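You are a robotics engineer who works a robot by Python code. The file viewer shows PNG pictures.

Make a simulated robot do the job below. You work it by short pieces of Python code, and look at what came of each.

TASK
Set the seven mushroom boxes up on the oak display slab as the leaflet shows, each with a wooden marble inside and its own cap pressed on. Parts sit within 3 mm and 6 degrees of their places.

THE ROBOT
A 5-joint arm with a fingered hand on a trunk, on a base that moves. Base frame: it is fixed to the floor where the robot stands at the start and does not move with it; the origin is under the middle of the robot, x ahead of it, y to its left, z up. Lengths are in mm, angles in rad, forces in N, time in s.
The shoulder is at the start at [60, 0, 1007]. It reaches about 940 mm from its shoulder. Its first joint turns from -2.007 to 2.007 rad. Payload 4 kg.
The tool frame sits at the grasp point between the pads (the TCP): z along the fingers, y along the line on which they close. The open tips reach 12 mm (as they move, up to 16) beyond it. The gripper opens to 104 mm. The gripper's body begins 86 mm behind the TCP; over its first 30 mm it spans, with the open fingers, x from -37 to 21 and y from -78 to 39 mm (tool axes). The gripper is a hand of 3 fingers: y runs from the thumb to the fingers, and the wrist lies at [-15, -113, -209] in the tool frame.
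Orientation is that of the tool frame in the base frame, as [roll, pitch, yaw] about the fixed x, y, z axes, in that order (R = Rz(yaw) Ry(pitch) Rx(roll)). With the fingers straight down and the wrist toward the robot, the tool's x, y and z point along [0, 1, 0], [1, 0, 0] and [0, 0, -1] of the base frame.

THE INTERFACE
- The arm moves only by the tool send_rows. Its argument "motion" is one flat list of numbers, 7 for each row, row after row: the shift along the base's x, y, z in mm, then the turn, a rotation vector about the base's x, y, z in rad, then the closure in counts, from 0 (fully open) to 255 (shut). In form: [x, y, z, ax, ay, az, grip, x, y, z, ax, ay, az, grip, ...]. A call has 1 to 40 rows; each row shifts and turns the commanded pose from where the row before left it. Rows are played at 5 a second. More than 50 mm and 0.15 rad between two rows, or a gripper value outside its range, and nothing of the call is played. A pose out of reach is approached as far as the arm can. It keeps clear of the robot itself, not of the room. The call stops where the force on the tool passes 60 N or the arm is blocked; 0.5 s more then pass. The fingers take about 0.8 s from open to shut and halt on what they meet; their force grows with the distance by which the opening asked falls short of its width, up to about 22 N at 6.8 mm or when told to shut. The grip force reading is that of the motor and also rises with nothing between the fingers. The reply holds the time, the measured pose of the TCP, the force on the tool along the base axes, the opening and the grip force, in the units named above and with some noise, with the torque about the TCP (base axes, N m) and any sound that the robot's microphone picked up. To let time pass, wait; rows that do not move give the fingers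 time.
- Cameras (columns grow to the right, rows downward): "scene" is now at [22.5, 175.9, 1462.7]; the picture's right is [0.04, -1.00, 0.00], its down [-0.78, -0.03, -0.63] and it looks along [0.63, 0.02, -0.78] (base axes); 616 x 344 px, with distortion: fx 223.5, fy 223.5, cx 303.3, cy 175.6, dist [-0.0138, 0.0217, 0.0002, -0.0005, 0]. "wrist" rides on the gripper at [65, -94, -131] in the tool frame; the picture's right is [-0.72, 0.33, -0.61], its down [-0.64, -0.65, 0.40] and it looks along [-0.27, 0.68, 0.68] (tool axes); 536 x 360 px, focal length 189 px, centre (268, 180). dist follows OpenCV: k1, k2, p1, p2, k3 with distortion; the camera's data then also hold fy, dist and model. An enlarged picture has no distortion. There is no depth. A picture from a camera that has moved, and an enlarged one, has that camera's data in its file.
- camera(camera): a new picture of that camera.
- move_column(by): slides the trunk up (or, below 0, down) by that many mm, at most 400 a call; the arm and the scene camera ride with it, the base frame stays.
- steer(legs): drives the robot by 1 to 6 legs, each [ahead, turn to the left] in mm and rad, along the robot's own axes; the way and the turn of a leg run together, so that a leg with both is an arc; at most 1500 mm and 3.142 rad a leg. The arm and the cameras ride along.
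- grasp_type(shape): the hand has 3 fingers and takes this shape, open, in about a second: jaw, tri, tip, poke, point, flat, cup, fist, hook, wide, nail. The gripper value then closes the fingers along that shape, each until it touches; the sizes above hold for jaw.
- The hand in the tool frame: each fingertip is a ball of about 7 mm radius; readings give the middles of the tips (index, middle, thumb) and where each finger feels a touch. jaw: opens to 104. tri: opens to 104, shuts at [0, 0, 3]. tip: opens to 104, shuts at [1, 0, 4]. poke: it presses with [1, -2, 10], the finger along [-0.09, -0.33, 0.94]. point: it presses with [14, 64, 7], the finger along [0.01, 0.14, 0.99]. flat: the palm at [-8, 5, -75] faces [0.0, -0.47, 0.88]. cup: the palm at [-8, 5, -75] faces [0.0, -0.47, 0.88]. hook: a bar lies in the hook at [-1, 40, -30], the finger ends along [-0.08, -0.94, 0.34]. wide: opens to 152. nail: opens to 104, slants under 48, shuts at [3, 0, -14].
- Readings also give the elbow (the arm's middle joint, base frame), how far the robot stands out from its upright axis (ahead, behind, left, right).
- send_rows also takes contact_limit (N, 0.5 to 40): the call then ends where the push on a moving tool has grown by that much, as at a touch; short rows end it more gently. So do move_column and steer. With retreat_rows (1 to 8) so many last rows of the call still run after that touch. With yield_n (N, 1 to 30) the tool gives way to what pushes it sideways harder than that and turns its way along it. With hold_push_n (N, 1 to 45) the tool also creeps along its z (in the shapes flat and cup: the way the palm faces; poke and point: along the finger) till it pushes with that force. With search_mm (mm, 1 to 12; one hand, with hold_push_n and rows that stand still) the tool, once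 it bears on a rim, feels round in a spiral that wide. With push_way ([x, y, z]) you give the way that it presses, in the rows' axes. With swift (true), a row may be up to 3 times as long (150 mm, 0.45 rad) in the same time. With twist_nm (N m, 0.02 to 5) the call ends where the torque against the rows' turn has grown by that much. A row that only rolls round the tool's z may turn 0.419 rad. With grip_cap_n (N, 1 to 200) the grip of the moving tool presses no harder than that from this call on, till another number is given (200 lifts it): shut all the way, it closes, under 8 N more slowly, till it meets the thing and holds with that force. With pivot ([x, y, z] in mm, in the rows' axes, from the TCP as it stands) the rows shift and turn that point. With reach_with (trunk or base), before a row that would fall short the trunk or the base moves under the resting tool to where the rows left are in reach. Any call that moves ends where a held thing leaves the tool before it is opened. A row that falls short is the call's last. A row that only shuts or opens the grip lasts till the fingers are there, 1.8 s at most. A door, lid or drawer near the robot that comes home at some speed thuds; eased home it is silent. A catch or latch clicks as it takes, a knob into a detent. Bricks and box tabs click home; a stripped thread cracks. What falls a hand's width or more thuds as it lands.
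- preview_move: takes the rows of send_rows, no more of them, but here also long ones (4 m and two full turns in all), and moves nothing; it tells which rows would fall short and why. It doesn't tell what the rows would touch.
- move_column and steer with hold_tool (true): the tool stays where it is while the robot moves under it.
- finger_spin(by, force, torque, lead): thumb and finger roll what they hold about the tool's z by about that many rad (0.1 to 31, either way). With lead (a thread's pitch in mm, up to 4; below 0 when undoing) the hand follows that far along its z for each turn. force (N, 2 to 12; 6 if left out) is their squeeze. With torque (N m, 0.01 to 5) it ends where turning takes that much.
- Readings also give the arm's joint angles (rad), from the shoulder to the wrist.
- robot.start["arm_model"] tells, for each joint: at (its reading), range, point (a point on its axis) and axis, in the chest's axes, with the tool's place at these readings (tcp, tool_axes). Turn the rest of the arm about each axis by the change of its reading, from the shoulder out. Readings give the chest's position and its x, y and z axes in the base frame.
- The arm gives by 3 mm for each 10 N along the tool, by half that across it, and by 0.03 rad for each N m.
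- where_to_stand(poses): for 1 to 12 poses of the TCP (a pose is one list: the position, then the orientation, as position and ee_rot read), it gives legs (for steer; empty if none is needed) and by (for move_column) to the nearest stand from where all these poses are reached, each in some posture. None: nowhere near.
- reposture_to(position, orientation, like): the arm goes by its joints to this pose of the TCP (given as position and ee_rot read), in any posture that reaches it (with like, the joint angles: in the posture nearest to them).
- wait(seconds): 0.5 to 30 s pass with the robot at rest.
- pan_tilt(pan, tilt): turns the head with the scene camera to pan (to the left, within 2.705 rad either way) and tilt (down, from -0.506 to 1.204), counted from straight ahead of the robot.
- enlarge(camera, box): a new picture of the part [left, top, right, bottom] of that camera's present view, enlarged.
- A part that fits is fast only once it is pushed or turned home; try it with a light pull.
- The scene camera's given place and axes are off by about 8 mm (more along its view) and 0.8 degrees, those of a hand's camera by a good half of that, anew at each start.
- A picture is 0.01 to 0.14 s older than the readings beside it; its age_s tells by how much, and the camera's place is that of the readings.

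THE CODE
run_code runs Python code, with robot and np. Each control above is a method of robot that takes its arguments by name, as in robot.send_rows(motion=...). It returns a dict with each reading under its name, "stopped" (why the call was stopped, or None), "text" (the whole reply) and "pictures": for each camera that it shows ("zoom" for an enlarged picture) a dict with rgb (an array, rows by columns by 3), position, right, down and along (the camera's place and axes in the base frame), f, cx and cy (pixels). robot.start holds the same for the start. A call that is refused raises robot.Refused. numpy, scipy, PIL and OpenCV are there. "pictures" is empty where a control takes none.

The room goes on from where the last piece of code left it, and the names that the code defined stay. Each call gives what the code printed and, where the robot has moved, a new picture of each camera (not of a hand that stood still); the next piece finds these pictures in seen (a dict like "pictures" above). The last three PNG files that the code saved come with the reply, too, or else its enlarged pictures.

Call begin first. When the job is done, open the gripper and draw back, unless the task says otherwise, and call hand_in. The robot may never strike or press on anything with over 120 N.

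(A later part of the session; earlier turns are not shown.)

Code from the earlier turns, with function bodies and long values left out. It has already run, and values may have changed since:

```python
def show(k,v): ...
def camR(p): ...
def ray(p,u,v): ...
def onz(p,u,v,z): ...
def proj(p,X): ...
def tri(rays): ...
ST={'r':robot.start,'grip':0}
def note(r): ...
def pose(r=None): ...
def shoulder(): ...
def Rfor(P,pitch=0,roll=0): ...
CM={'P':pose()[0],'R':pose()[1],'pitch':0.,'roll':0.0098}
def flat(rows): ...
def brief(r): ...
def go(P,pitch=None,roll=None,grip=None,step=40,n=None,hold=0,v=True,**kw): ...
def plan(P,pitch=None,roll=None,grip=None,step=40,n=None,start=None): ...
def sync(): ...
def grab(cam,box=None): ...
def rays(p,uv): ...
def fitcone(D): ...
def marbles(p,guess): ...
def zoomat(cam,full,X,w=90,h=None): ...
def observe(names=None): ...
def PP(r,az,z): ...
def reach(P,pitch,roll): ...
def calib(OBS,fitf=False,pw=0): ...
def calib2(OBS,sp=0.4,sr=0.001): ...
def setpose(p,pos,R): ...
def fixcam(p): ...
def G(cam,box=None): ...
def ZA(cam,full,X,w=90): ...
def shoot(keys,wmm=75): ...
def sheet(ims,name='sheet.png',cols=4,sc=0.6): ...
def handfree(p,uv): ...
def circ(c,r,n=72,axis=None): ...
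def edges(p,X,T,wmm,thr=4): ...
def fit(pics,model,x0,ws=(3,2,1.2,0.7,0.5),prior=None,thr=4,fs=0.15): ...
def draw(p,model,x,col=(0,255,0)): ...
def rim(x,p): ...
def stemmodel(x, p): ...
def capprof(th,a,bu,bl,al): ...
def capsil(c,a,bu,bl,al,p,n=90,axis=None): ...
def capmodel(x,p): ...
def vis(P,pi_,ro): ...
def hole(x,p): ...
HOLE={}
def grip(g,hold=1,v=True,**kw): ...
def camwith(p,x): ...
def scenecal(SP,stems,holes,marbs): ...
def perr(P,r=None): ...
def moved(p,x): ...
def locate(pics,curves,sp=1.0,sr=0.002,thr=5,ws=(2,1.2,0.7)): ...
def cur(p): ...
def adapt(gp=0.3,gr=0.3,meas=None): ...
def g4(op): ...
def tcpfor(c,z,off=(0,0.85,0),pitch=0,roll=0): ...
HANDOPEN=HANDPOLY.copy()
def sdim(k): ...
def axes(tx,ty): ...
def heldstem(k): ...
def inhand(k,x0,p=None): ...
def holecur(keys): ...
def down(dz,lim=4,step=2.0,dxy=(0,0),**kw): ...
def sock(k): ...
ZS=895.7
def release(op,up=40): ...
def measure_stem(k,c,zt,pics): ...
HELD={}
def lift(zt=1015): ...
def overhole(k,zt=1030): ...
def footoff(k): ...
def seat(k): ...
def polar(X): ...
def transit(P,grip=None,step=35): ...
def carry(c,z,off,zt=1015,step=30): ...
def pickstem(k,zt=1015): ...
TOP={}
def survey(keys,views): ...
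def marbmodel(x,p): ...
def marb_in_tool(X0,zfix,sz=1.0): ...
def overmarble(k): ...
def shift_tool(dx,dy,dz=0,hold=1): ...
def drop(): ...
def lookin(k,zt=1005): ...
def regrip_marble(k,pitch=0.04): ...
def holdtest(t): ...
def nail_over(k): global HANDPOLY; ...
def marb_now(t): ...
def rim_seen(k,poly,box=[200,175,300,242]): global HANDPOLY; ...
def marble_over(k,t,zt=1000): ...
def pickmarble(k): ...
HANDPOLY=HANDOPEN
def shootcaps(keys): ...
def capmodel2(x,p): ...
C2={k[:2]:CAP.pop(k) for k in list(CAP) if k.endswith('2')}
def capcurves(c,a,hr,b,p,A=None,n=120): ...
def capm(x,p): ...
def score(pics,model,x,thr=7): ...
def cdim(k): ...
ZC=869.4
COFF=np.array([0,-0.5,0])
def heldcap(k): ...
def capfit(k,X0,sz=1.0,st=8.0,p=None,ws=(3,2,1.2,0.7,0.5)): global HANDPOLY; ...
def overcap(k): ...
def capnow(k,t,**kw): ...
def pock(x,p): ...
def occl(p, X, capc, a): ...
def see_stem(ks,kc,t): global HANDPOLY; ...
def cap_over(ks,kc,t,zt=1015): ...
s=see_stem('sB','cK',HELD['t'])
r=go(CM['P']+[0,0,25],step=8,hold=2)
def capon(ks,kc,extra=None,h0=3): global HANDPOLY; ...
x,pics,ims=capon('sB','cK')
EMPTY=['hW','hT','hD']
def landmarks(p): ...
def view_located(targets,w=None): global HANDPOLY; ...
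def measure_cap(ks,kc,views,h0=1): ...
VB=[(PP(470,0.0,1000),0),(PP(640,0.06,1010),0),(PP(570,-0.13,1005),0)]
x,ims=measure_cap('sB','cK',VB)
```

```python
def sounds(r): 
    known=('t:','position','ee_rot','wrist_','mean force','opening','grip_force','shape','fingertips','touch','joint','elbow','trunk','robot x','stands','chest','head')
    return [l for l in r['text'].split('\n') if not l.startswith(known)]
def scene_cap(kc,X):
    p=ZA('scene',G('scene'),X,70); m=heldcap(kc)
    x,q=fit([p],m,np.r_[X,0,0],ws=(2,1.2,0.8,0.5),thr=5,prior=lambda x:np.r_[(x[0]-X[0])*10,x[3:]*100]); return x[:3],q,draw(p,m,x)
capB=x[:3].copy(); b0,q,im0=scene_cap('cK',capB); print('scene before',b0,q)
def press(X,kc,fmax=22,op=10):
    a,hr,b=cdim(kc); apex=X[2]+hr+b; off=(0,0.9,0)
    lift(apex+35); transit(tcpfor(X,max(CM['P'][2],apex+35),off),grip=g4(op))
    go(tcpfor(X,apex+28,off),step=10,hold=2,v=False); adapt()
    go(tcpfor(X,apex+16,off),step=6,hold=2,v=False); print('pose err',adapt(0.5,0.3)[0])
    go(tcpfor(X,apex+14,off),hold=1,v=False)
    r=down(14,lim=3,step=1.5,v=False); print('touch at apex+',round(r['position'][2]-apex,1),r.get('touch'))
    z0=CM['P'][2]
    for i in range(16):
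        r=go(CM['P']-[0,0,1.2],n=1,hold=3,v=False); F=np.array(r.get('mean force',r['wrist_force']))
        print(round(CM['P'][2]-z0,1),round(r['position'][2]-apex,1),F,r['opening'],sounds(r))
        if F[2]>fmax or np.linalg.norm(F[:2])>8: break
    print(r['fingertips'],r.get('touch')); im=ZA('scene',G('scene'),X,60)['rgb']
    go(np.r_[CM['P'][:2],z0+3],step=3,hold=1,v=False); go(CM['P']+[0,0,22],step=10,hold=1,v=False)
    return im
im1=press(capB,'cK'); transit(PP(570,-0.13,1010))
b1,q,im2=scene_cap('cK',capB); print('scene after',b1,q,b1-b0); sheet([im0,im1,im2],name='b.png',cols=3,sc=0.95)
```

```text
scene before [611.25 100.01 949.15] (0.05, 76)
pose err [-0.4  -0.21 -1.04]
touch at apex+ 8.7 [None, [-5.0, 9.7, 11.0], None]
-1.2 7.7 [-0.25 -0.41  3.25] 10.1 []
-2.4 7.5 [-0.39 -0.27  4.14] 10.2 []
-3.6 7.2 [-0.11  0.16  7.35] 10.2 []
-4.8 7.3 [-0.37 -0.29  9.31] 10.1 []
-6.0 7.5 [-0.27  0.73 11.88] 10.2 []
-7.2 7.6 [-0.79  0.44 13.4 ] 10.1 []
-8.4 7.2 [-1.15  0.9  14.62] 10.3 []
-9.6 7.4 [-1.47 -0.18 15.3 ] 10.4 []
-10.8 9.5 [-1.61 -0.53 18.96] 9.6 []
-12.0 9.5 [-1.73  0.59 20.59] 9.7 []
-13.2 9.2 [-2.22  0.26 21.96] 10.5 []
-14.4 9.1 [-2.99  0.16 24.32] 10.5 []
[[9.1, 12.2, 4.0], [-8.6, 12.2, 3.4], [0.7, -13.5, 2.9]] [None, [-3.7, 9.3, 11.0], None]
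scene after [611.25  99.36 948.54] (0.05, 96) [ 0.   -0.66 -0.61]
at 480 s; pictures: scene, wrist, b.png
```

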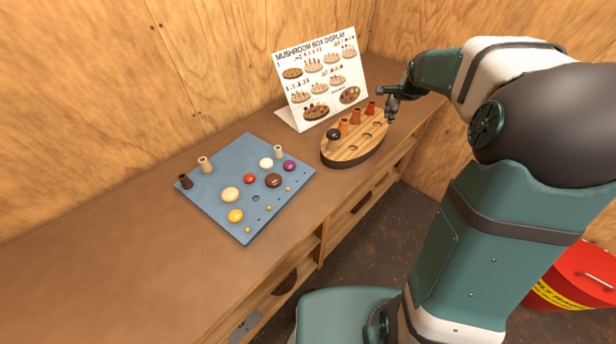

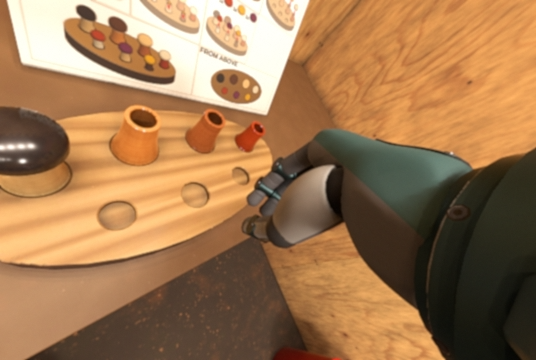

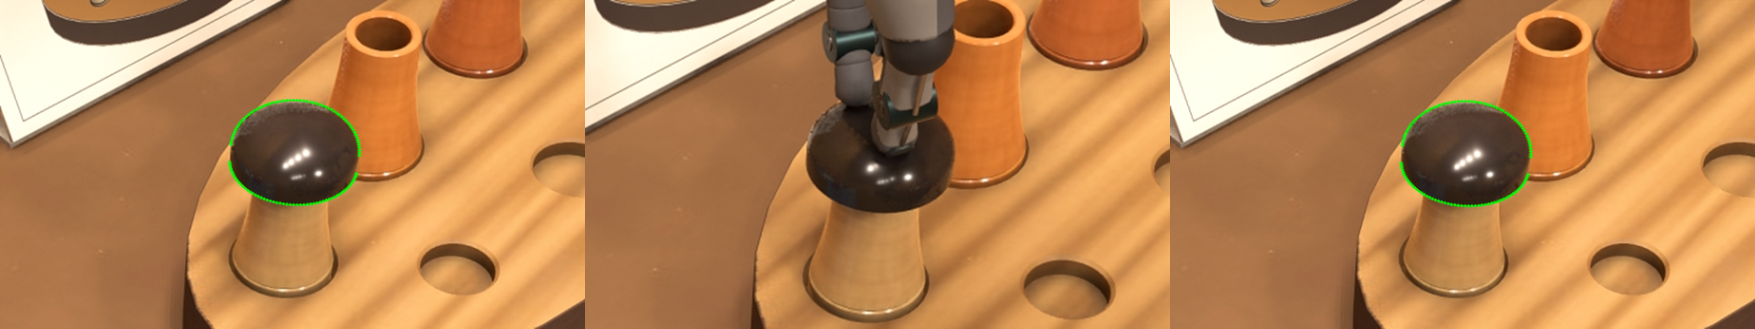

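```python
capB=np.array([611.0,99.6,949.2])
grip(g4(64),1)
transit(tcpfor(capB,1005,COFF)); go(tcpfor(capB,990,COFF),step=8,hold=2,v=False); adapt()
r=go(tcpfor(capB,capB[2]+10.7,COFF),step=6,hold=2,contact_limit=3)
x,q,t,im=capfit('cK',capB,st=100); print(t,q)
if np.abs(t[:2]-COFF[:2]).max()>0.9: shift_tool(*(0.7*(t[:2]-COFF[:2])),hold=2); x,q,t,im=capfit('cK',capB,st=100); print(t,q)
fs=G('scene'); ims=[ZA('scene',fs,capB-[0,0,25],60)['rgb']]
r=grip(255,4,grip_cap_n=10); print(r.get('touch'))
def log(r): print(r['t'],r['position'][2],r['opening'],r['grip_force'],r['fingertips'],r.get('touch'),r.get('mean force'),r['stopped'])
r=go(CM['P']+[0,0,5],step=2,hold=3,v=False); log(r); ims.append(ZA('scene',fs,capB-[0,0,25],60)['rgb'])
sheet(ims,name='a.png',cols=2,sc=1.3)
```

```text
98.07692307692307 open 64.5 gf 0.0 [[8.4, 38.9, 3.5], [-7.7, 39.3, 3.6], [-0.2, -39.8, 2.9]] None [-0.3, 0.0, -0.1]
t=485.2 P=[614.0, 99.8, 959.4] rot=[-3.136, -0.002, 1.724] F=[-0.1, 0.2, 0.0] open=64.4 gf=0.1 stop=None  err [ 2.51  0.12 -0.5 ] [1.12 5.83 0.34]
[ 0.32 -2.64  9.67] (0.02, 40)
[-0.13 -0.5  11.21] (0.01, 42)
255 open 44.9 gf 10.1 [[9.2, 28.4, 4.1], [-8.8, 28.2, 2.6], [0.1, -32.8, 3.0]] None [0.3, 0.3, -1.0]
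[[7.6, 23.8, 2.9], [-7.7, 23.7, 2.6], [1.2, -27.4, 4.0]]
489.2 963.7 44.8 10.0 [[8.2, 28.3, 4.1], [-8.8, 28.2, 2.6], [0.1, -32.8, 3.0]] [[7.3, 24.3, 3.5], [-6.3, 24.1, 3.1], [0.9, -27.6, 3.9]] [0.18, 0.32, -0.58] None
at 489 s; pictures: scene, wrist, a.png
```

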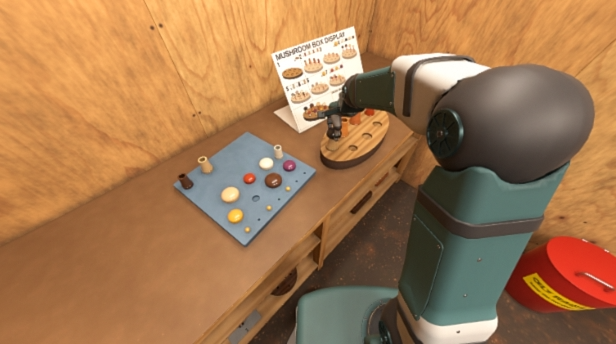

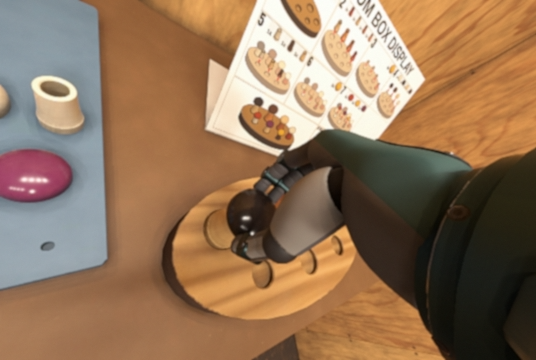

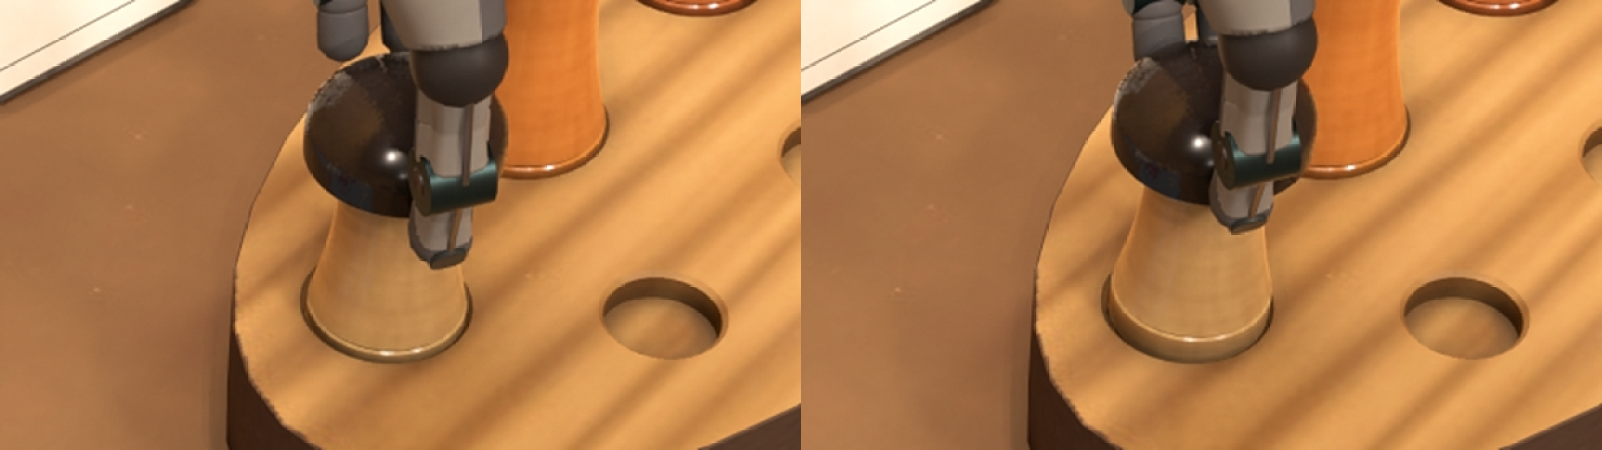

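```python
tt=None
for i in range(12):
    kw=dict(contact_limit=3) if i%3==2 else {}
    r=go(CM['P']+[0,0,(-1.5,1.5)[i%2]],n=3,hold=4,v=False,**kw)
    x,q,t2,im=capnow('cK',t); print(t2,q[1],end=' '); log(r)
    if r['stopped']: break
```

```text
[-0.23  0.02 11.21] 40 490.9 962.3 44.8 10.8 [[8.2, 28.3, 4.1], [-8.8, 28.2, 2.6], [0.1, -32.8, 3.0]] [[7.2, 24.1, 3.1], [-6.8, 23.9, 2.9], [1.0, -27.3, 3.4]] [0.21, 0.17, -0.66] None
[-0.23  0.03 11.21] 40 492.4 964.1 44.8 10.3 [[8.2, 28.3, 4.1], [-8.8, 28.2, 2.6], [0.1, -32.8, 3.0]] [[6.6, 23.7, 2.4], [-7.3, 24.9, 2.8], [0.5, -26.8, 3.9]] [0.11, 0.28, -0.9] None
[-0.2  -0.01 11.21] 42 494.0 964.2 44.8 9.7 [[8.2, 28.3, 4.1], [-8.8, 28.2, 2.6], [0.1, -32.8, 3.0]] [[6.6, 23.5, 3.0], [-6.7, 23.7, 2.6], [1.5, -26.9, 3.9]] [-0.31, 0.03, -0.73] None
[-0.45  0.14 11.21] 42 495.5 964.6 44.3 10.0 [[8.2, 28.3, 4.1], [-9.1, 28.4, 3.3], [0.1, -32.8, 3.0]] [[6.7, 23.2, 2.9], [-7.6, 22.8, 3.6], [0.5, -26.1, 3.6]] [-0.03, 0.15, -0.72] None
[-0.42  0.15 11.21] 44 497.0 962.6 44.3 10.3 [[8.2, 28.3, 4.1], [-9.1, 28.4, 3.3], [0.1, -32.8, 3.0]] [[6.2, 24.2, 3.0], [-8.2, 23.2, 3.6], [0.5, -26.7, 4.4]] [0.13, 0.42, -0.68] None
[-0.58 -0.   11.21] 42 498.6 964.6 44.3 10.0 [[8.2, 28.3, 4.1], [-9.1, 28.4, 3.3], [0.1, -32.8, 3.0]] [[6.8, 23.5, 2.6], [-6.9, 23.8, 3.1], [-0.4, -26.2, 4.0]] [-0.07, 0.08, -0.79] None
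[-0.56  0.01 11.21] 43 500.4 963.7 44.3 9.8 [[8.2, 28.3, 4.1], [-9.1, 28.4, 3.3], [0.1, -32.8, 3.0]] [[7.5, 24.4, 2.6], [-6.8, 23.4, 3.7], [0.4, -26.1, 4.6]] [-0.02, -0.09, -0.67] None
[ 0.09 -1.6  11.21] 45 501.9 964.8 43.2 9.8 [[8.2, 28.3, 4.1], [-9.1, 28.4, 3.3], [-0.1, -30.8, 2.7]] [[5.6, 23.0, 3.5], [-7.3, 21.9, 4.0], [-0.1, -25.9, 5.6]] [-0.86, -0.39, -1.23] None
[ 0.04 -1.71 11.21] 46 503.5 962.7 43.2 9.9 [[8.2, 28.3, 4.1], [-9.0, 27.2, 4.1], [0.0, -32.2, 3.1]] [[7.7, 23.1, 2.8], [-6.9, 23.4, 4.4], [0.1, -27.7, 4.8]] [-2.08, -0.67, 0.12] None
[ 0.1  -1.76 11.21] 44 505.0 963.2 43.5 10.2 [[8.2, 28.3, 4.1], [-9.0, 27.2, 4.1], [-0.3, -31.1, 3.0]] [[7.1, 23.1, 4.4], [-7.5, 22.6, 3.9], [0.8, -27.1, 5.2]] [-1.19, -0.04, -1.24] None
[-0.22 -1.8  11.21] 45 506.5 963.3 43.2 9.8 [[9.7, 27.0, 4.3], [-9.0, 27.2, 4.1], [0.0, -32.0, 3.0]] [[6.8, 23.1, 2.5], [-7.7, 23.0, 2.4], [0.3, -27.1, 5.3]] [-1.36, -0.38, -0.75] None
[-0.2  -1.99 11.21] 46 508.1 962.6 43.4 10.4 [[9.7, 27.0, 4.3], [-9.0, 27.2, 4.1], [0.0, -32.0, 3.0]] [[6.2, 23.6, 4.6], [-7.4, 21.7, 3.9], [0.3, -26.7, 5.5]] [-1.68, -0.09, -1.11] None
at 508 s; pictures: scene, wrist, 1055_zoom.png, 1058_zoom.png, 1061_zoom.png
```

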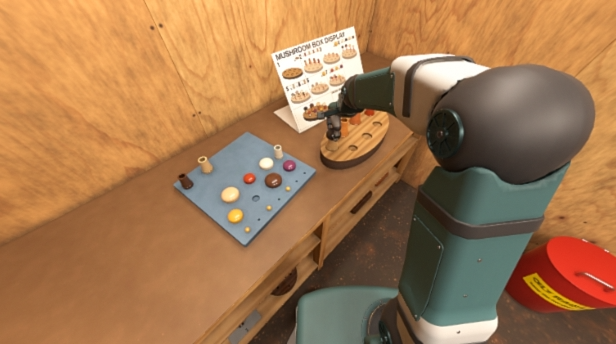

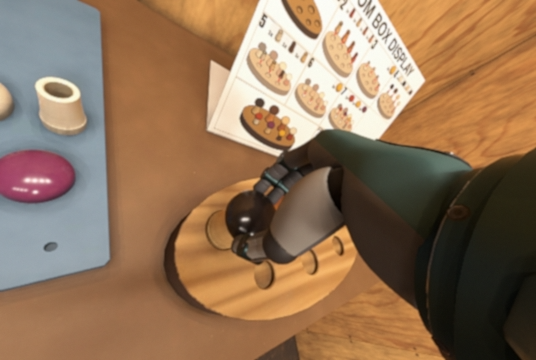

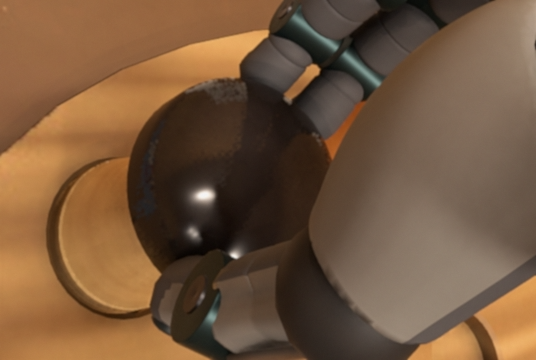

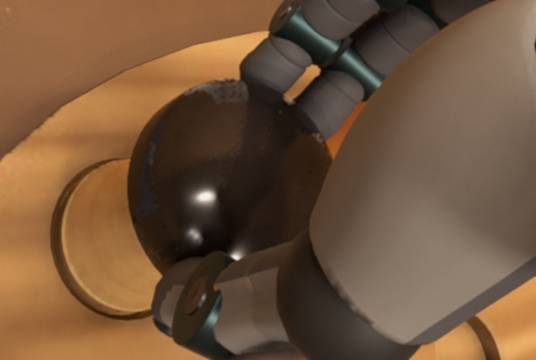

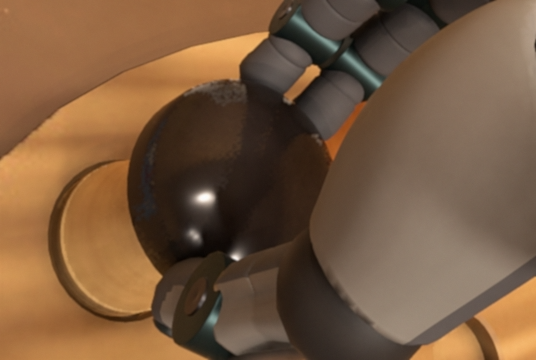

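```python
shift_tool(0,1.0)
r=down(9,lim=3,step=1.0); print(r['wrist_force'])
grip(g4(62),2); go(CM['P']+[0,0,45],step=10,hold=1,v=False)
transit(PP(570,-0.13,1010))
b1,q,im2=scene_cap('cK',capB); print('scene',b1,q)
x,ims=measure_cap('sB','cK',VB); sheet(ims+[im2],name='b.png',cols=2,sc=1)
```

```text
t=510.4 P=[611.7, 100.8, 968.0] rot=[3.139, 0.001, 1.722] F=[0.6, -0.2, 2.4] open=37.6 gf=9.4 stop=stopped in row 4: the force on the tool changed by as much as was asked; the commanded pose now lies on the row's line, as far along as the tool got  err [ 0.73  0.98 12.1 ] [-0.6  -2.71 -2.06]
[0.6, -0.2, 2.4]
102.98076923076923 open 62.8 gf 0.1 [[9.1, 39.1, 3.9], [-8.1, 38.4, 4.8], [0.0, -40.1, 3.6]] None [-0.4, 0.9, 0.0]
scene [611.    99.42 948.98] (0.06, 84)
located 2 [-0.43 -0.52  0.83] (0.03, 424)
located 1 [ 0.13 -1.09  0.26] (0.02, 163)
located 3 [ 0.07 -0.49  0.98] (0.02, 764)
cK off rim [ 1.03 -0.24  1.07] off socket [-0.05 -0.08] tilt [-0.28  0.49] (0.04, 259)
at 521 s; pictures: scene, wrist, b.png
```

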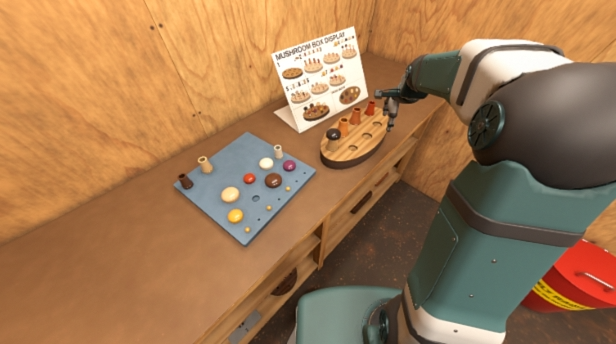

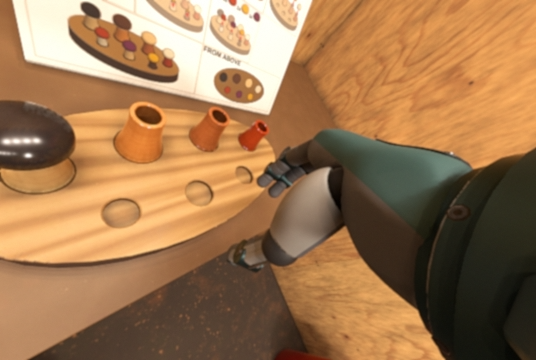

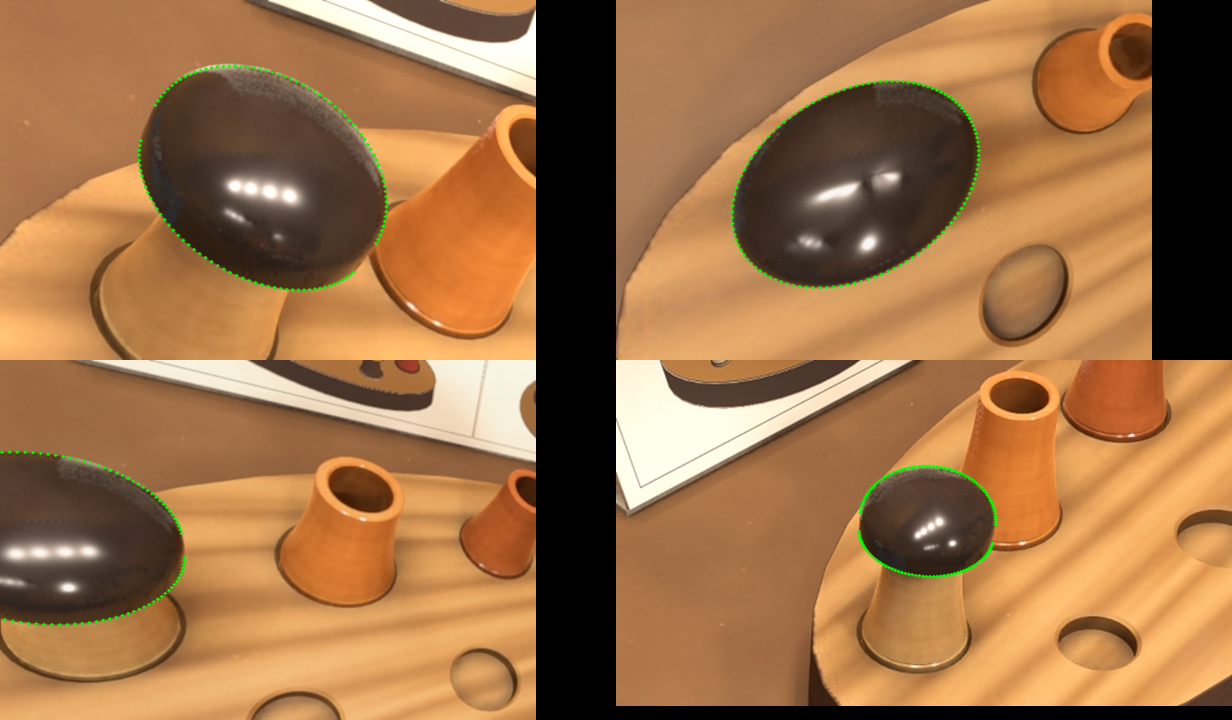

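```python
def overcap(k,c=None,margin=7,zdown=None):
    c=np.r_[C2[k][:2],ZC] if c is None else c; a=cdim(k)[0]
    lift(1005 if CM['P'][1]<200 else 930); transit(tcpfor(c,CM['P'][2],COFF),grip=g4(2*a+margin))
    go(tcpfor(c,930,COFF),pitch=0,step=20,hold=2,v=False); adapt()
    go(tcpfor(c,912,COFF),step=8,hold=2,v=False); adapt()
    x,q,t,im=capfit(k,c,st=100); e=t[:2]-COFF[:2]; print('cap in tool',t,q,x[:3]-c)
    if np.abs(e).max()>1.2 and q[1]>25 and np.abs(e).max()<5: shift_tool(*(0.6*e),hold=1)
    r=go(np.r_[CM['P'][:2],886],step=6,hold=2,v=False,contact_limit=3); assert not r['stopped'],r['text']
    for i in range(3):
        x,q,t,im=capfit(k,c,st=100); e=t[:2]-COFF[:2]; print('cap in tool',t,q,x[:3]-c)
        if np.abs(e).max()<0.8 or q[1]<25 or np.abs(e).max()>4: break
        shift_tool(*(0.6*e),hold=2)
    r=down(10,lim=2.5,step=1.2,v=False); print('touch',r['position'],r['stopped'] is not None,r.get('touch'))
    assert r['position'][2]<882.5
    x,q,t,im=capfit(k,c,st=100); print('down',t,q)
    return t,im
def standup(k,dx,dy):
    c=np.r_[C2[k][:2],ZC]; t,im0=overcap(k); a=cdim(k)[0]
    r=grip(255,4,grip_cap_n=5); print(r.get('touch'))
    x,q,t,im=capfit(k,c); print('closed',t,q)
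    P0=CM['P'].copy(); R=CM['R']; D=R[:,0]*dx+R[:,1]*dy; D[2]=0
    r=go(P0+[0,0,12],step=4,hold=1,v=False); x,q,t2,im=capnow(k,t); print('lifted',t2,q,r['opening'],r['position'],r['stopped'])
    assert not r['stopped'] and np.abs(t2-t).max()<2 and q[1]>20
    r=go(P0+D+[0,0,12],step=8,hold=1,v=False); assert not r['stopped']
    r=down(9,lim=2.0,step=1.5,v=False); print('stood at',r['position'],'plug',round(r['position'][2]-P0[2],1),r['opening'],r['stopped'] is not None)
    T,Rt=G('wrist')['tool']; X=T+Rt@t2
    grip(g4(2*a+7),2)
    x,q,t3,im1=capfit(k,X,sz=0.1); print('standing',x[:3],x[3:]*57.3,q)
    return x,[im0,im,im1,ZA('scene',G('scene'),X,70)['rgb']]
xs,ims=standup('cB',23,-6); sheet(ims,name='a.png',cols=2,sc=1.2)
```

```text
cap in tool [ 0.36 -1.08 41.76] (0.02, 69) [-0.11 -0.26 -0.01]
cap in tool [-0.1  -0.36 15.03] (0.04, 36) [-0.24  0.26 -0.01]
touch [473.5, 299.6, 880.2] True [None, [-11.8, 39.4, 12.1], None]
down [ 0.08 -1.47 10.42] (0.03, 37)
255 open 50.7 gf 4.5 [[9.4, 29.9, 3.2], [-9.0, 29.7, 3.5], [0.5, -36.9, 3.0]] None [0.0, 0.1, 0.3]
[[9.0, 25.9, 4.4], [-6.8, 25.3, 3.3], [0.6, -30.6, 3.3]]
closed [ 0.37 -2.57 10.23] (0.03, 37)
lifted [ 0.22 -3.11 10.23] (0.04, 30) 50.7 [473.9, 299.5, 893.2] None
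stood at [454.5, 313.9, 885.7] plug 5.5 49.7 True
96.36057692307692 open 66.0 gf 0.0 [[9.0, 40.0, 3.5], [-7.8, 38.9, 4.0], [0.5, -39.8, 2.2]] None [-1.1, 0.6, 0.6]
standing [452.54 312.08 875.5 ] [-0.08  1.21] (0.04, 37)
at 537 s; pictures: scene, wrist, a.png
```

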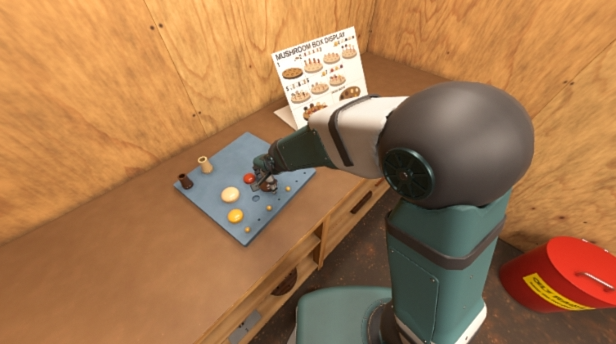

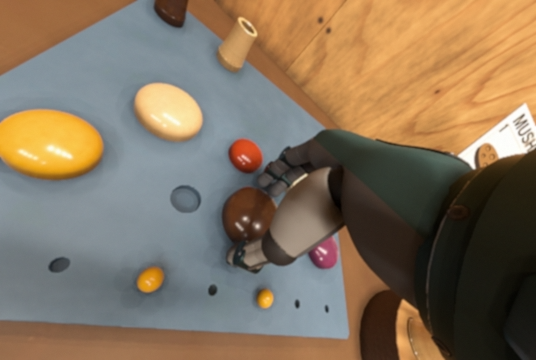

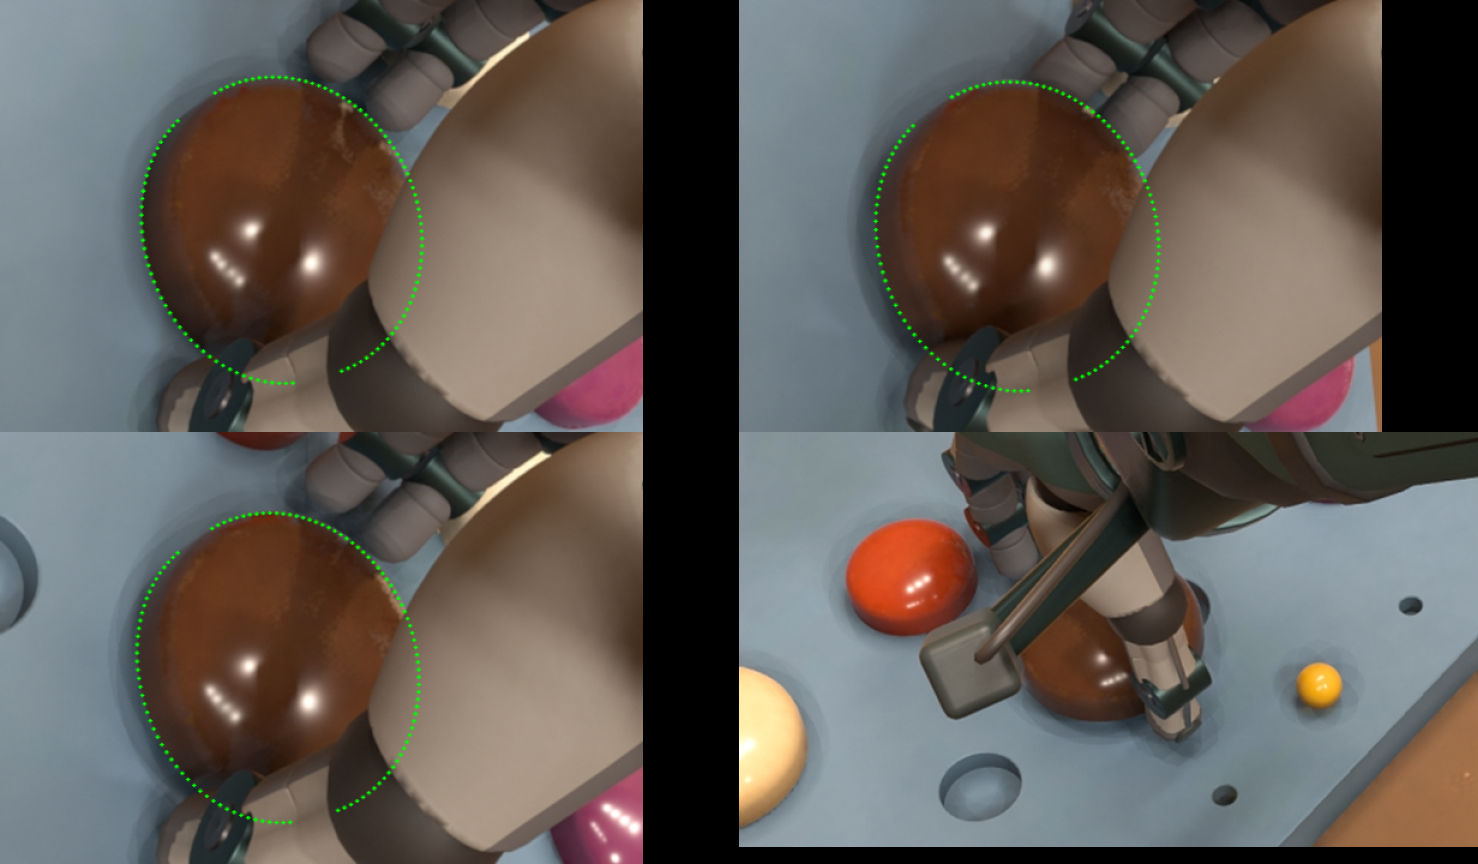

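```python
ZST=875.9
def regrasp(k,xs,f=8):
    X=np.r_[xs[:2],ZST]
    for i in range(3):
        x,q,t,im=capfit(k,X,st=100); e=t[:2]-np.array([0,-1.0]); print('standing cap in tool',t,q)
        if np.abs(e).max()<0.9 or q[1]<25 or np.abs(e).max()>5: break
        shift_tool(*(0.65*e),hold=2)
    r=down(10,lim=2.5,step=1.2,v=False); print('touch',r['position'],r.get('touch'))
    go(CM['P']+[0,0,1.3],n=1,hold=2,v=False)
    r=grip(255,4,grip_cap_n=f); print(r['position'],r.get('touch'))
    x,q,t,im=capfit(k,X); print('closed',t,q,x[3:]*57.3); ims=[im]
    for dz in (4,-1.5,1.5,3):
        r=go(CM['P']+[0,0,dz],step=2,hold=4,v=False); x,q,t2,im=capnow(k,t)
        print(t2,q,x[3:]*57.3,r['opening'],r['grip_force'],r['stopped'],r.get('touch'))
        assert not r['stopped']
    return t2,ims+[im]
tcap,ims=regrasp('cB',xs); sheet(ims,name='b.png',cols=2,sc=1.2)
```

```text
standing cap in tool [ 0.4  -3.27  9.5 ] (0.04, 29)
standing cap in tool [-0.31 -2.24  9.89] (0.05, 25)
standing cap in tool [ 0.57 -1.36  9.1 ] (0.06, 31)
touch [454.1, 312.9, 879.8] [None, [-12.2, 39.5, 11.6], None]
255 open 50.0 gf 7.8 [[9.4, 31.7, 4.0], [-8.8, 32.7, 3.8], [0.7, -34.4, 3.1]] None [-0.7, -0.6, -0.4]
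[452.6, 313.2, 880.5] [[8.1, 27.0, 4.1], [-7.3, 27.2, 2.8], [1.3, -28.3, 1.8]]
closed [ 0.34 -0.92  4.41] (0.02, 25) [-0.73  2.09]
[ 0.23 -1.08  4.41] (0.02, 22) [-0.96  1.84] 49.6 8.4 None [[8.3, 26.9, 3.7], [-7.4, 26.3, 3.3], [-0.2, -27.9, 2.1]]
[ 0.13 -1.1   4.41] (0.03, 27) [-1.28  1.7 ] 49.6 8.0 None [[7.7, 27.0, 4.0], [-6.6, 27.6, 2.8], [0.0, -28.1, 2.1]]
[ 0.24 -1.06  4.41] (0.02, 27) [-1.11  1.75] 49.6 7.7 None [[7.7, 26.7, 3.7], [-7.1, 26.9, 2.2], [0.1, -28.5, 2.1]]
[ 0.26 -1.07  4.41] (0.02, 27) [-1.02  1.81] 49.6 8.5 None [[7.8, 26.1, 4.6], [-6.6, 27.7, 2.9], [0.2, -28.1, 2.5]]
at 548 s; pictures: scene, wrist, b.png
```

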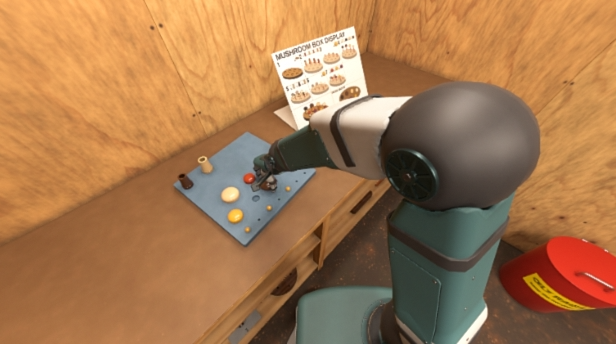

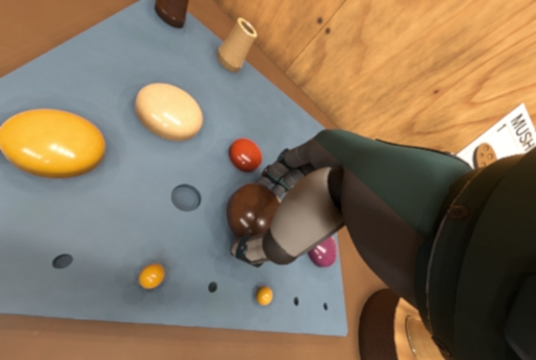

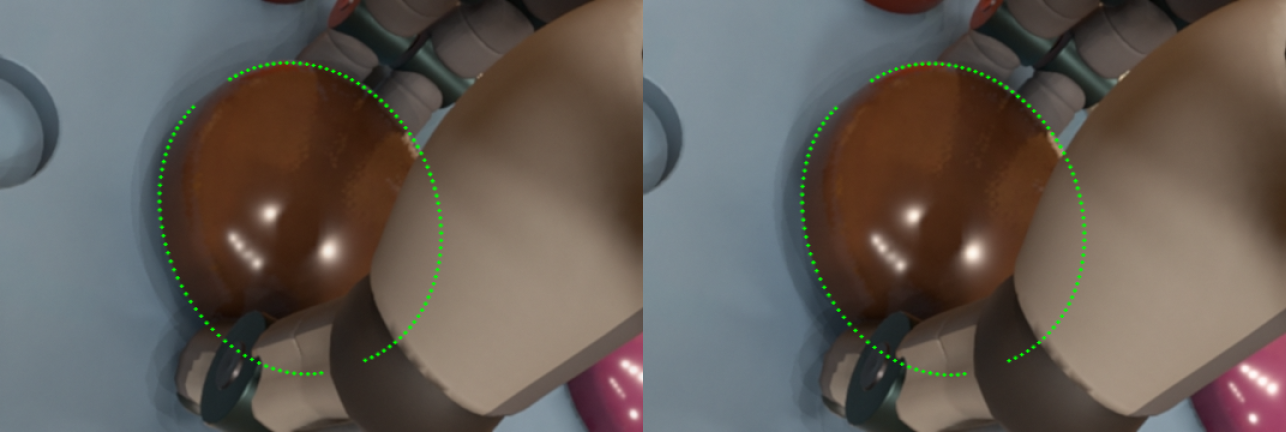

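```python
def cap_over(ks,kc,t,zt=1015):
    c=TOP[ks]; H=HOLE['h'+ks[1]]; z0=c[2]+t[2]; op0=ST['r']['opening']
    def chk(s):
        r=ST['r']; assert abs(r['opening']-op0)<3.5 and s['q'][1]>14 and not r['stopped'],(r['opening'],s['q'],r['stopped'])
    carry(c,z0+50,t,zt); adapt()
    go(tcpfor(c,z0+39,t),step=8,hold=2,v=False); adapt()
    s=see_stem(ks,kc,t); t=np.r_[s['t'][:2],t[2]]; ims=[s['im']]; IMS[:]=ims
    dl=s['rim']-s['base']; print('h',s['h'].round(1),'tilt',s['tilt'],'t',t,s['q'],'rim-TOP',s['rim']-c[:2],s['qr'],'rim-base',dl,'(survey',c[:2]-H[:2],')',s['qb'],ST['r']['opening']); chk(s)
    dl=0.5*dl+0.5*(c[:2]-H[:2]) if s['qr'][1]>15 else c[:2]-H[:2]
    go(tcpfor(c,z0+12,t),step=6,hold=2,v=False)
    for i in range(4):
        s=see_stem(ks,kc,t); IMS.append(s['im']); b=s['base'] if s['qb'][1]>40 else H[:2]; e=s['cap'][:2]-(b+dl)
        print('h',s['h'].round(1),'off',e,'base',s['base']-H[:2],s['qb'],s['q'],ST['r']['opening']); chk(s)
        if np.linalg.norm(e)<0.8 or np.linalg.norm(e)>4 or i==3: break
        go(CM['P']-np.r_[0.6*e,0],n=1,hold=2,v=False)
    HELD.update(t=np.r_[s['t'][:2],t[2]],dl=dl,z0=z0,e=e)
    return ims+[s['im'],ZA('scene',G('scene'),c,50)['rgb']]
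IMS=[]
sheet(cap_over('sO','cB',tcap),name='a.png',cols=3,sc=0.95)
```

```text
h 38.3 tilt [0.91 1.38] t [ 0.36 -1.01  4.41] (0.03, 32) rim-TOP [0.16 0.07] (0.05, 30) rim-base [-1.13 -0.51] (survey [-0.85 -0.45] ) (0.04, 68) 49.7
h 12.3 off [-2.03 -0.4 ] base [0.33 0.98] (0.03, 67) (0.02, 39) 49.7
h 12.6 off [-0.29  0.49] base [-0.11  0.96] (0.03, 66) (0.03, 39) 49.7
at 557 s; pictures: scene, wrist, a.png
```

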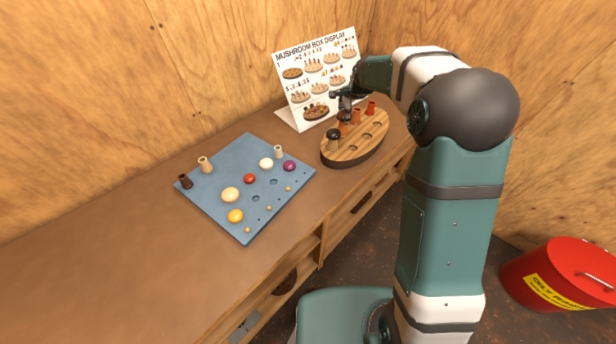

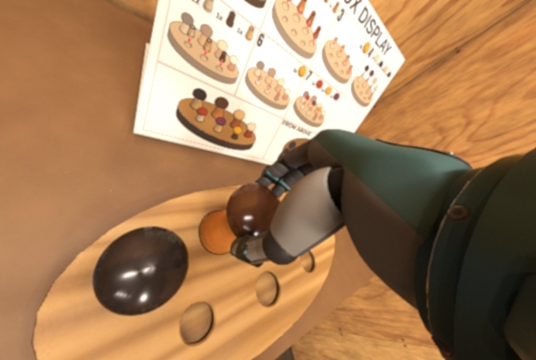

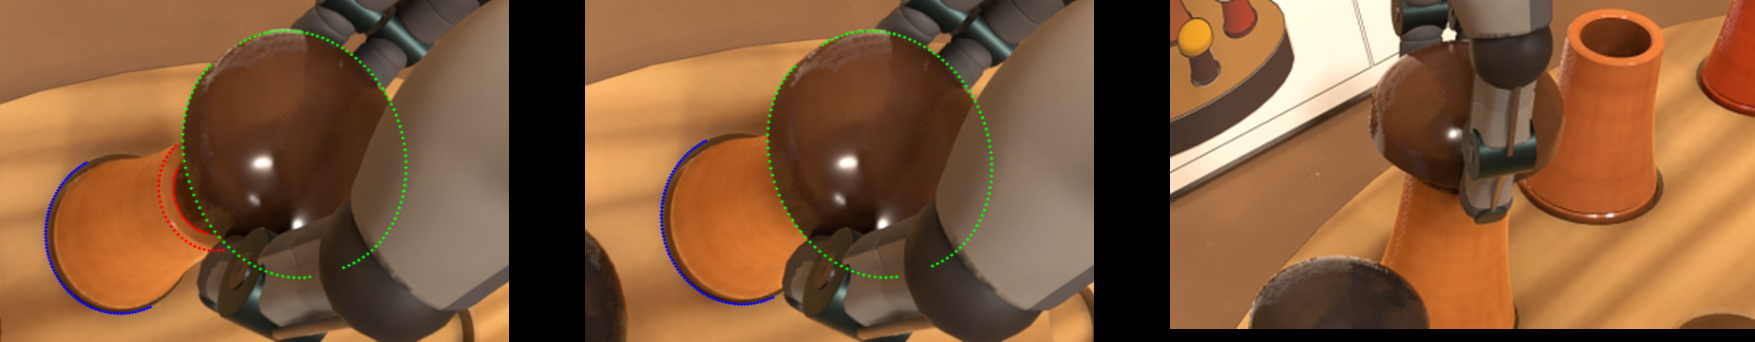

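```python
def cap_down(ks,kc,lim=3):
    t=HELD['t']; c=TOP[ks]
    r=down(CM['P'][2]-HELD['z0']+2,lim=lim,step=1.2,v=False); print(r['stopped'] is not None,sounds(r))
    r=note(robot.wait(seconds=0.6)); s=see_stem(ks,kc,t); print('h',s['h'].round(1),'t',s['t'],s['q'],'tilt',s['tilt'],'F',r['wrist_force'],r['opening'],r.get('touch'))
    return s,[s['im'],ZA('scene',G('scene'),c,50)['rgb']]
s,ims=cap_down('sO','cB'); sheet(ims,name='b.png',cols=2,sc=1.3)
```

```text
True ["stopped in row 12: the force on the tool changed by as much as was asked; the commanded pose now lies on the row's line, as far along as the tool got"]
h 1.4 t [ 0.36 -0.63  4.41] (0.02, 40) tilt [0.06 1.56] F [0.0, -0.3, 0.1] 49.2 [[7.8, 27.4, 4.0], [-7.3, 26.2, 3.2], [-0.6, -28.1, 1.4]]
at 560 s; pictures: scene, wrist, b.png
```

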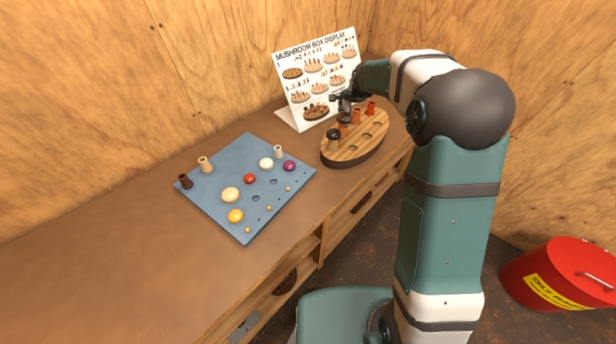

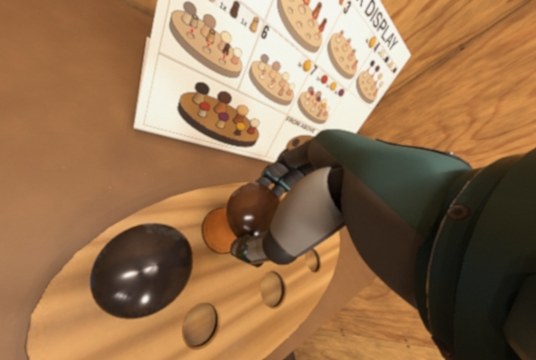

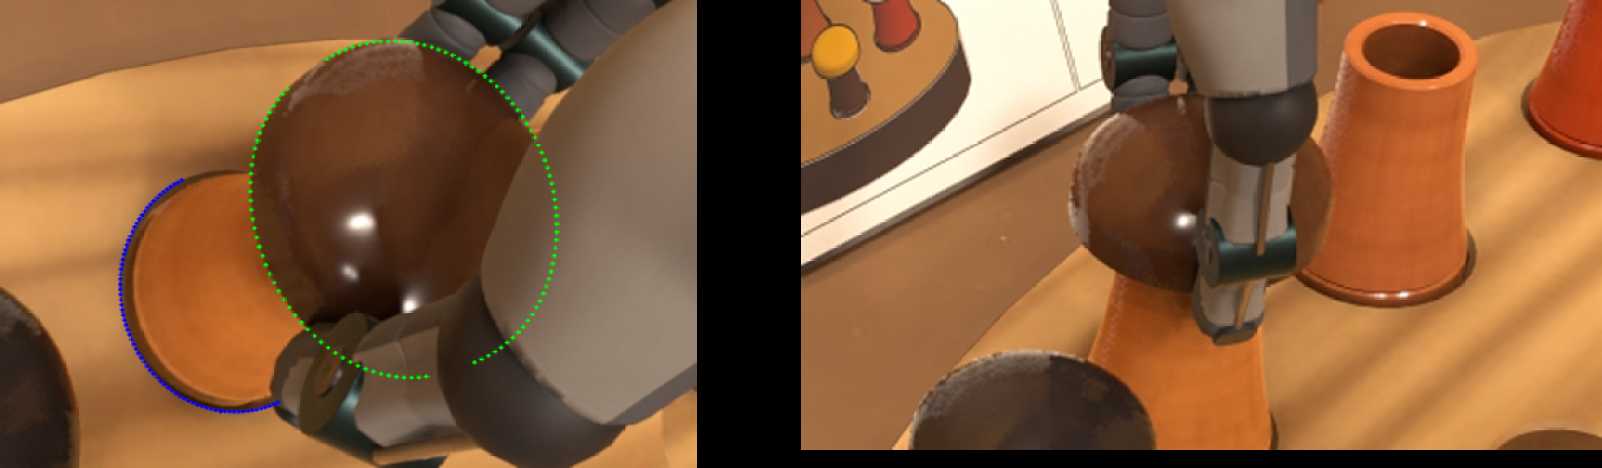

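```python
def press(X,kc,fmax=20,op=5):
    a,hr,b=cdim(kc); apex=X[2]+hr+b; off=(0,4.0,0)
    lift(apex+24); grip(g4(op),2,v=False)
    go(tcpfor(X,apex+20,off),step=6,hold=2,v=False); adapt()
    go(tcpfor(X,apex+15,off),step=6,hold=2,v=False); print('pose err',adapt(0.5,0.3)[0])
    go(tcpfor(X,apex+14,off),hold=1,v=False)
    r=down(14,lim=3,step=1.5,v=False); print('touch at apex+',round(r['position'][2]-apex,1),r.get('touch'))
    z0=CM['P'][2]; L=[]
    for i in range(10):
        r=go(CM['P']-[0,0,2.0],n=2,hold=3,v=False); F=np.array(r.get('mean force',r['wrist_force']))
        L.append(f"{r['position'][2]-apex:.1f}:{F[2]:.0f}N"+''.join(sounds(r)))
        if F[2]>fmax or np.linalg.norm(F[:2])>7: break
    print(L,F,r.get('touch')); im=ZA('scene',G('scene'),X,60)['rgb']
    go(np.r_[CM['P'][:2],z0+3],step=3,hold=1,v=False); go(CM['P']+[0,0,12],step=10,hold=1,v=False)
    return im
def pulltest(X,kc):
    a=cdim(kc)[0]; grip(g4(2*a+9),2,v=False)
    go(tcpfor(X,CM['P'][2],COFF),hold=2,v=False)
    x,q,t,im=capfit(kc,X,st=100); e=t[:2]-COFF[:2]
    if np.abs(e).max()>0.9 and q[1]>20 and np.abs(e).max()<4: shift_tool(*(0.6*e),hold=1)
    r=go(np.r_[CM['P'][:2],X[2]+6],step=6,hold=2,contact_limit=3,v=False); assert not r['stopped'],r['text']
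    x,q,t,im=capfit(kc,X,st=100); e=t[:2]-COFF[:2]; print('cap in tool',t,q)
    if np.abs(e).max()>0.9 and q[1]>20 and np.abs(e).max()<4: shift_tool(*(0.6*e),hold=2)
    box=[185,185,285,252]; ims=[G('wrist',box)['rgb']]; fs=G('scene'); Y=np.r_[X[:2],915]; ims.append(ZA('scene',fs,Y,60)['rgb'])
    grip(255,4,grip_cap_n=6,v=False); z0=CM['P'][2]
    r=go(CM['P']+[0,0,5],step=2,hold=3,v=False); print('pulled',r['opening'],r.get('mean force'),r['stopped'])
    ims+=[G('wrist',box)['rgb'],ZA('scene',fs,Y,60)['rgb']]
    r=down(8,lim=2.5,step=1.0,v=False); print('back at',round(r['position'][2]-z0,1),r['stopped'] is not None)
    grip(g4(2*a+9),2,v=False); go(CM['P']+[0,0,40],step=10,hold=1,v=False)
    return ims
def finishcap(ks,kc,s):
    a=cdim(kc)[0]; X=np.r_[0.5*(s['cap'][:2]+TOP[ks][:2]),TOP[ks][2]+1.1]
    grip(g4(2*a+8),2,v=False); go(CM['P']+[0,0,42],step=10,hold=2,v=False)
    x,q,t,im=capfit(kc,X,st=20); print('cap at',x[:3]-X,x[3:]*57.3,q)
    assert q[1]>25 and np.abs(x[:2]-X[:2]).max()<2.5
    X[:2]=0.5*(X[:2]+x[:2]); CAPON[ks]=X
    im1=press(X,kc); ims=pulltest(X,kc); return [im,im1]+ims
CAPON={'sB':capB}
sheet(finishcap('sO','cB',s),name='a.png',cols=2,sc=1.1)
```

```text
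cap at [ 1.08 -0.19 -0.01] [0.01 0.37] (0.03, 66)
pose err [-0.59  0.6   0.52]
touch at apex+ 10.1 [[4.6, 12.0, 12.1], None, None]
['9.8:3N', '9.4:7N', '9.4:10N', '9.2:14N', '9.6:16N', '9.0:20N'] [ 1.58 -0.48 20.4 ] [[5.6, 10.6, 12.7], [-3.8, 6.3, 10.8], None]
cap in tool [-0.46 -0.86  6.19] (0.03, 29)
pulled 50.6 [-0.03, 0.08, -0.68] None
back at -0.8 True
at 592 s; pictures: scene, wrist, a.png
```

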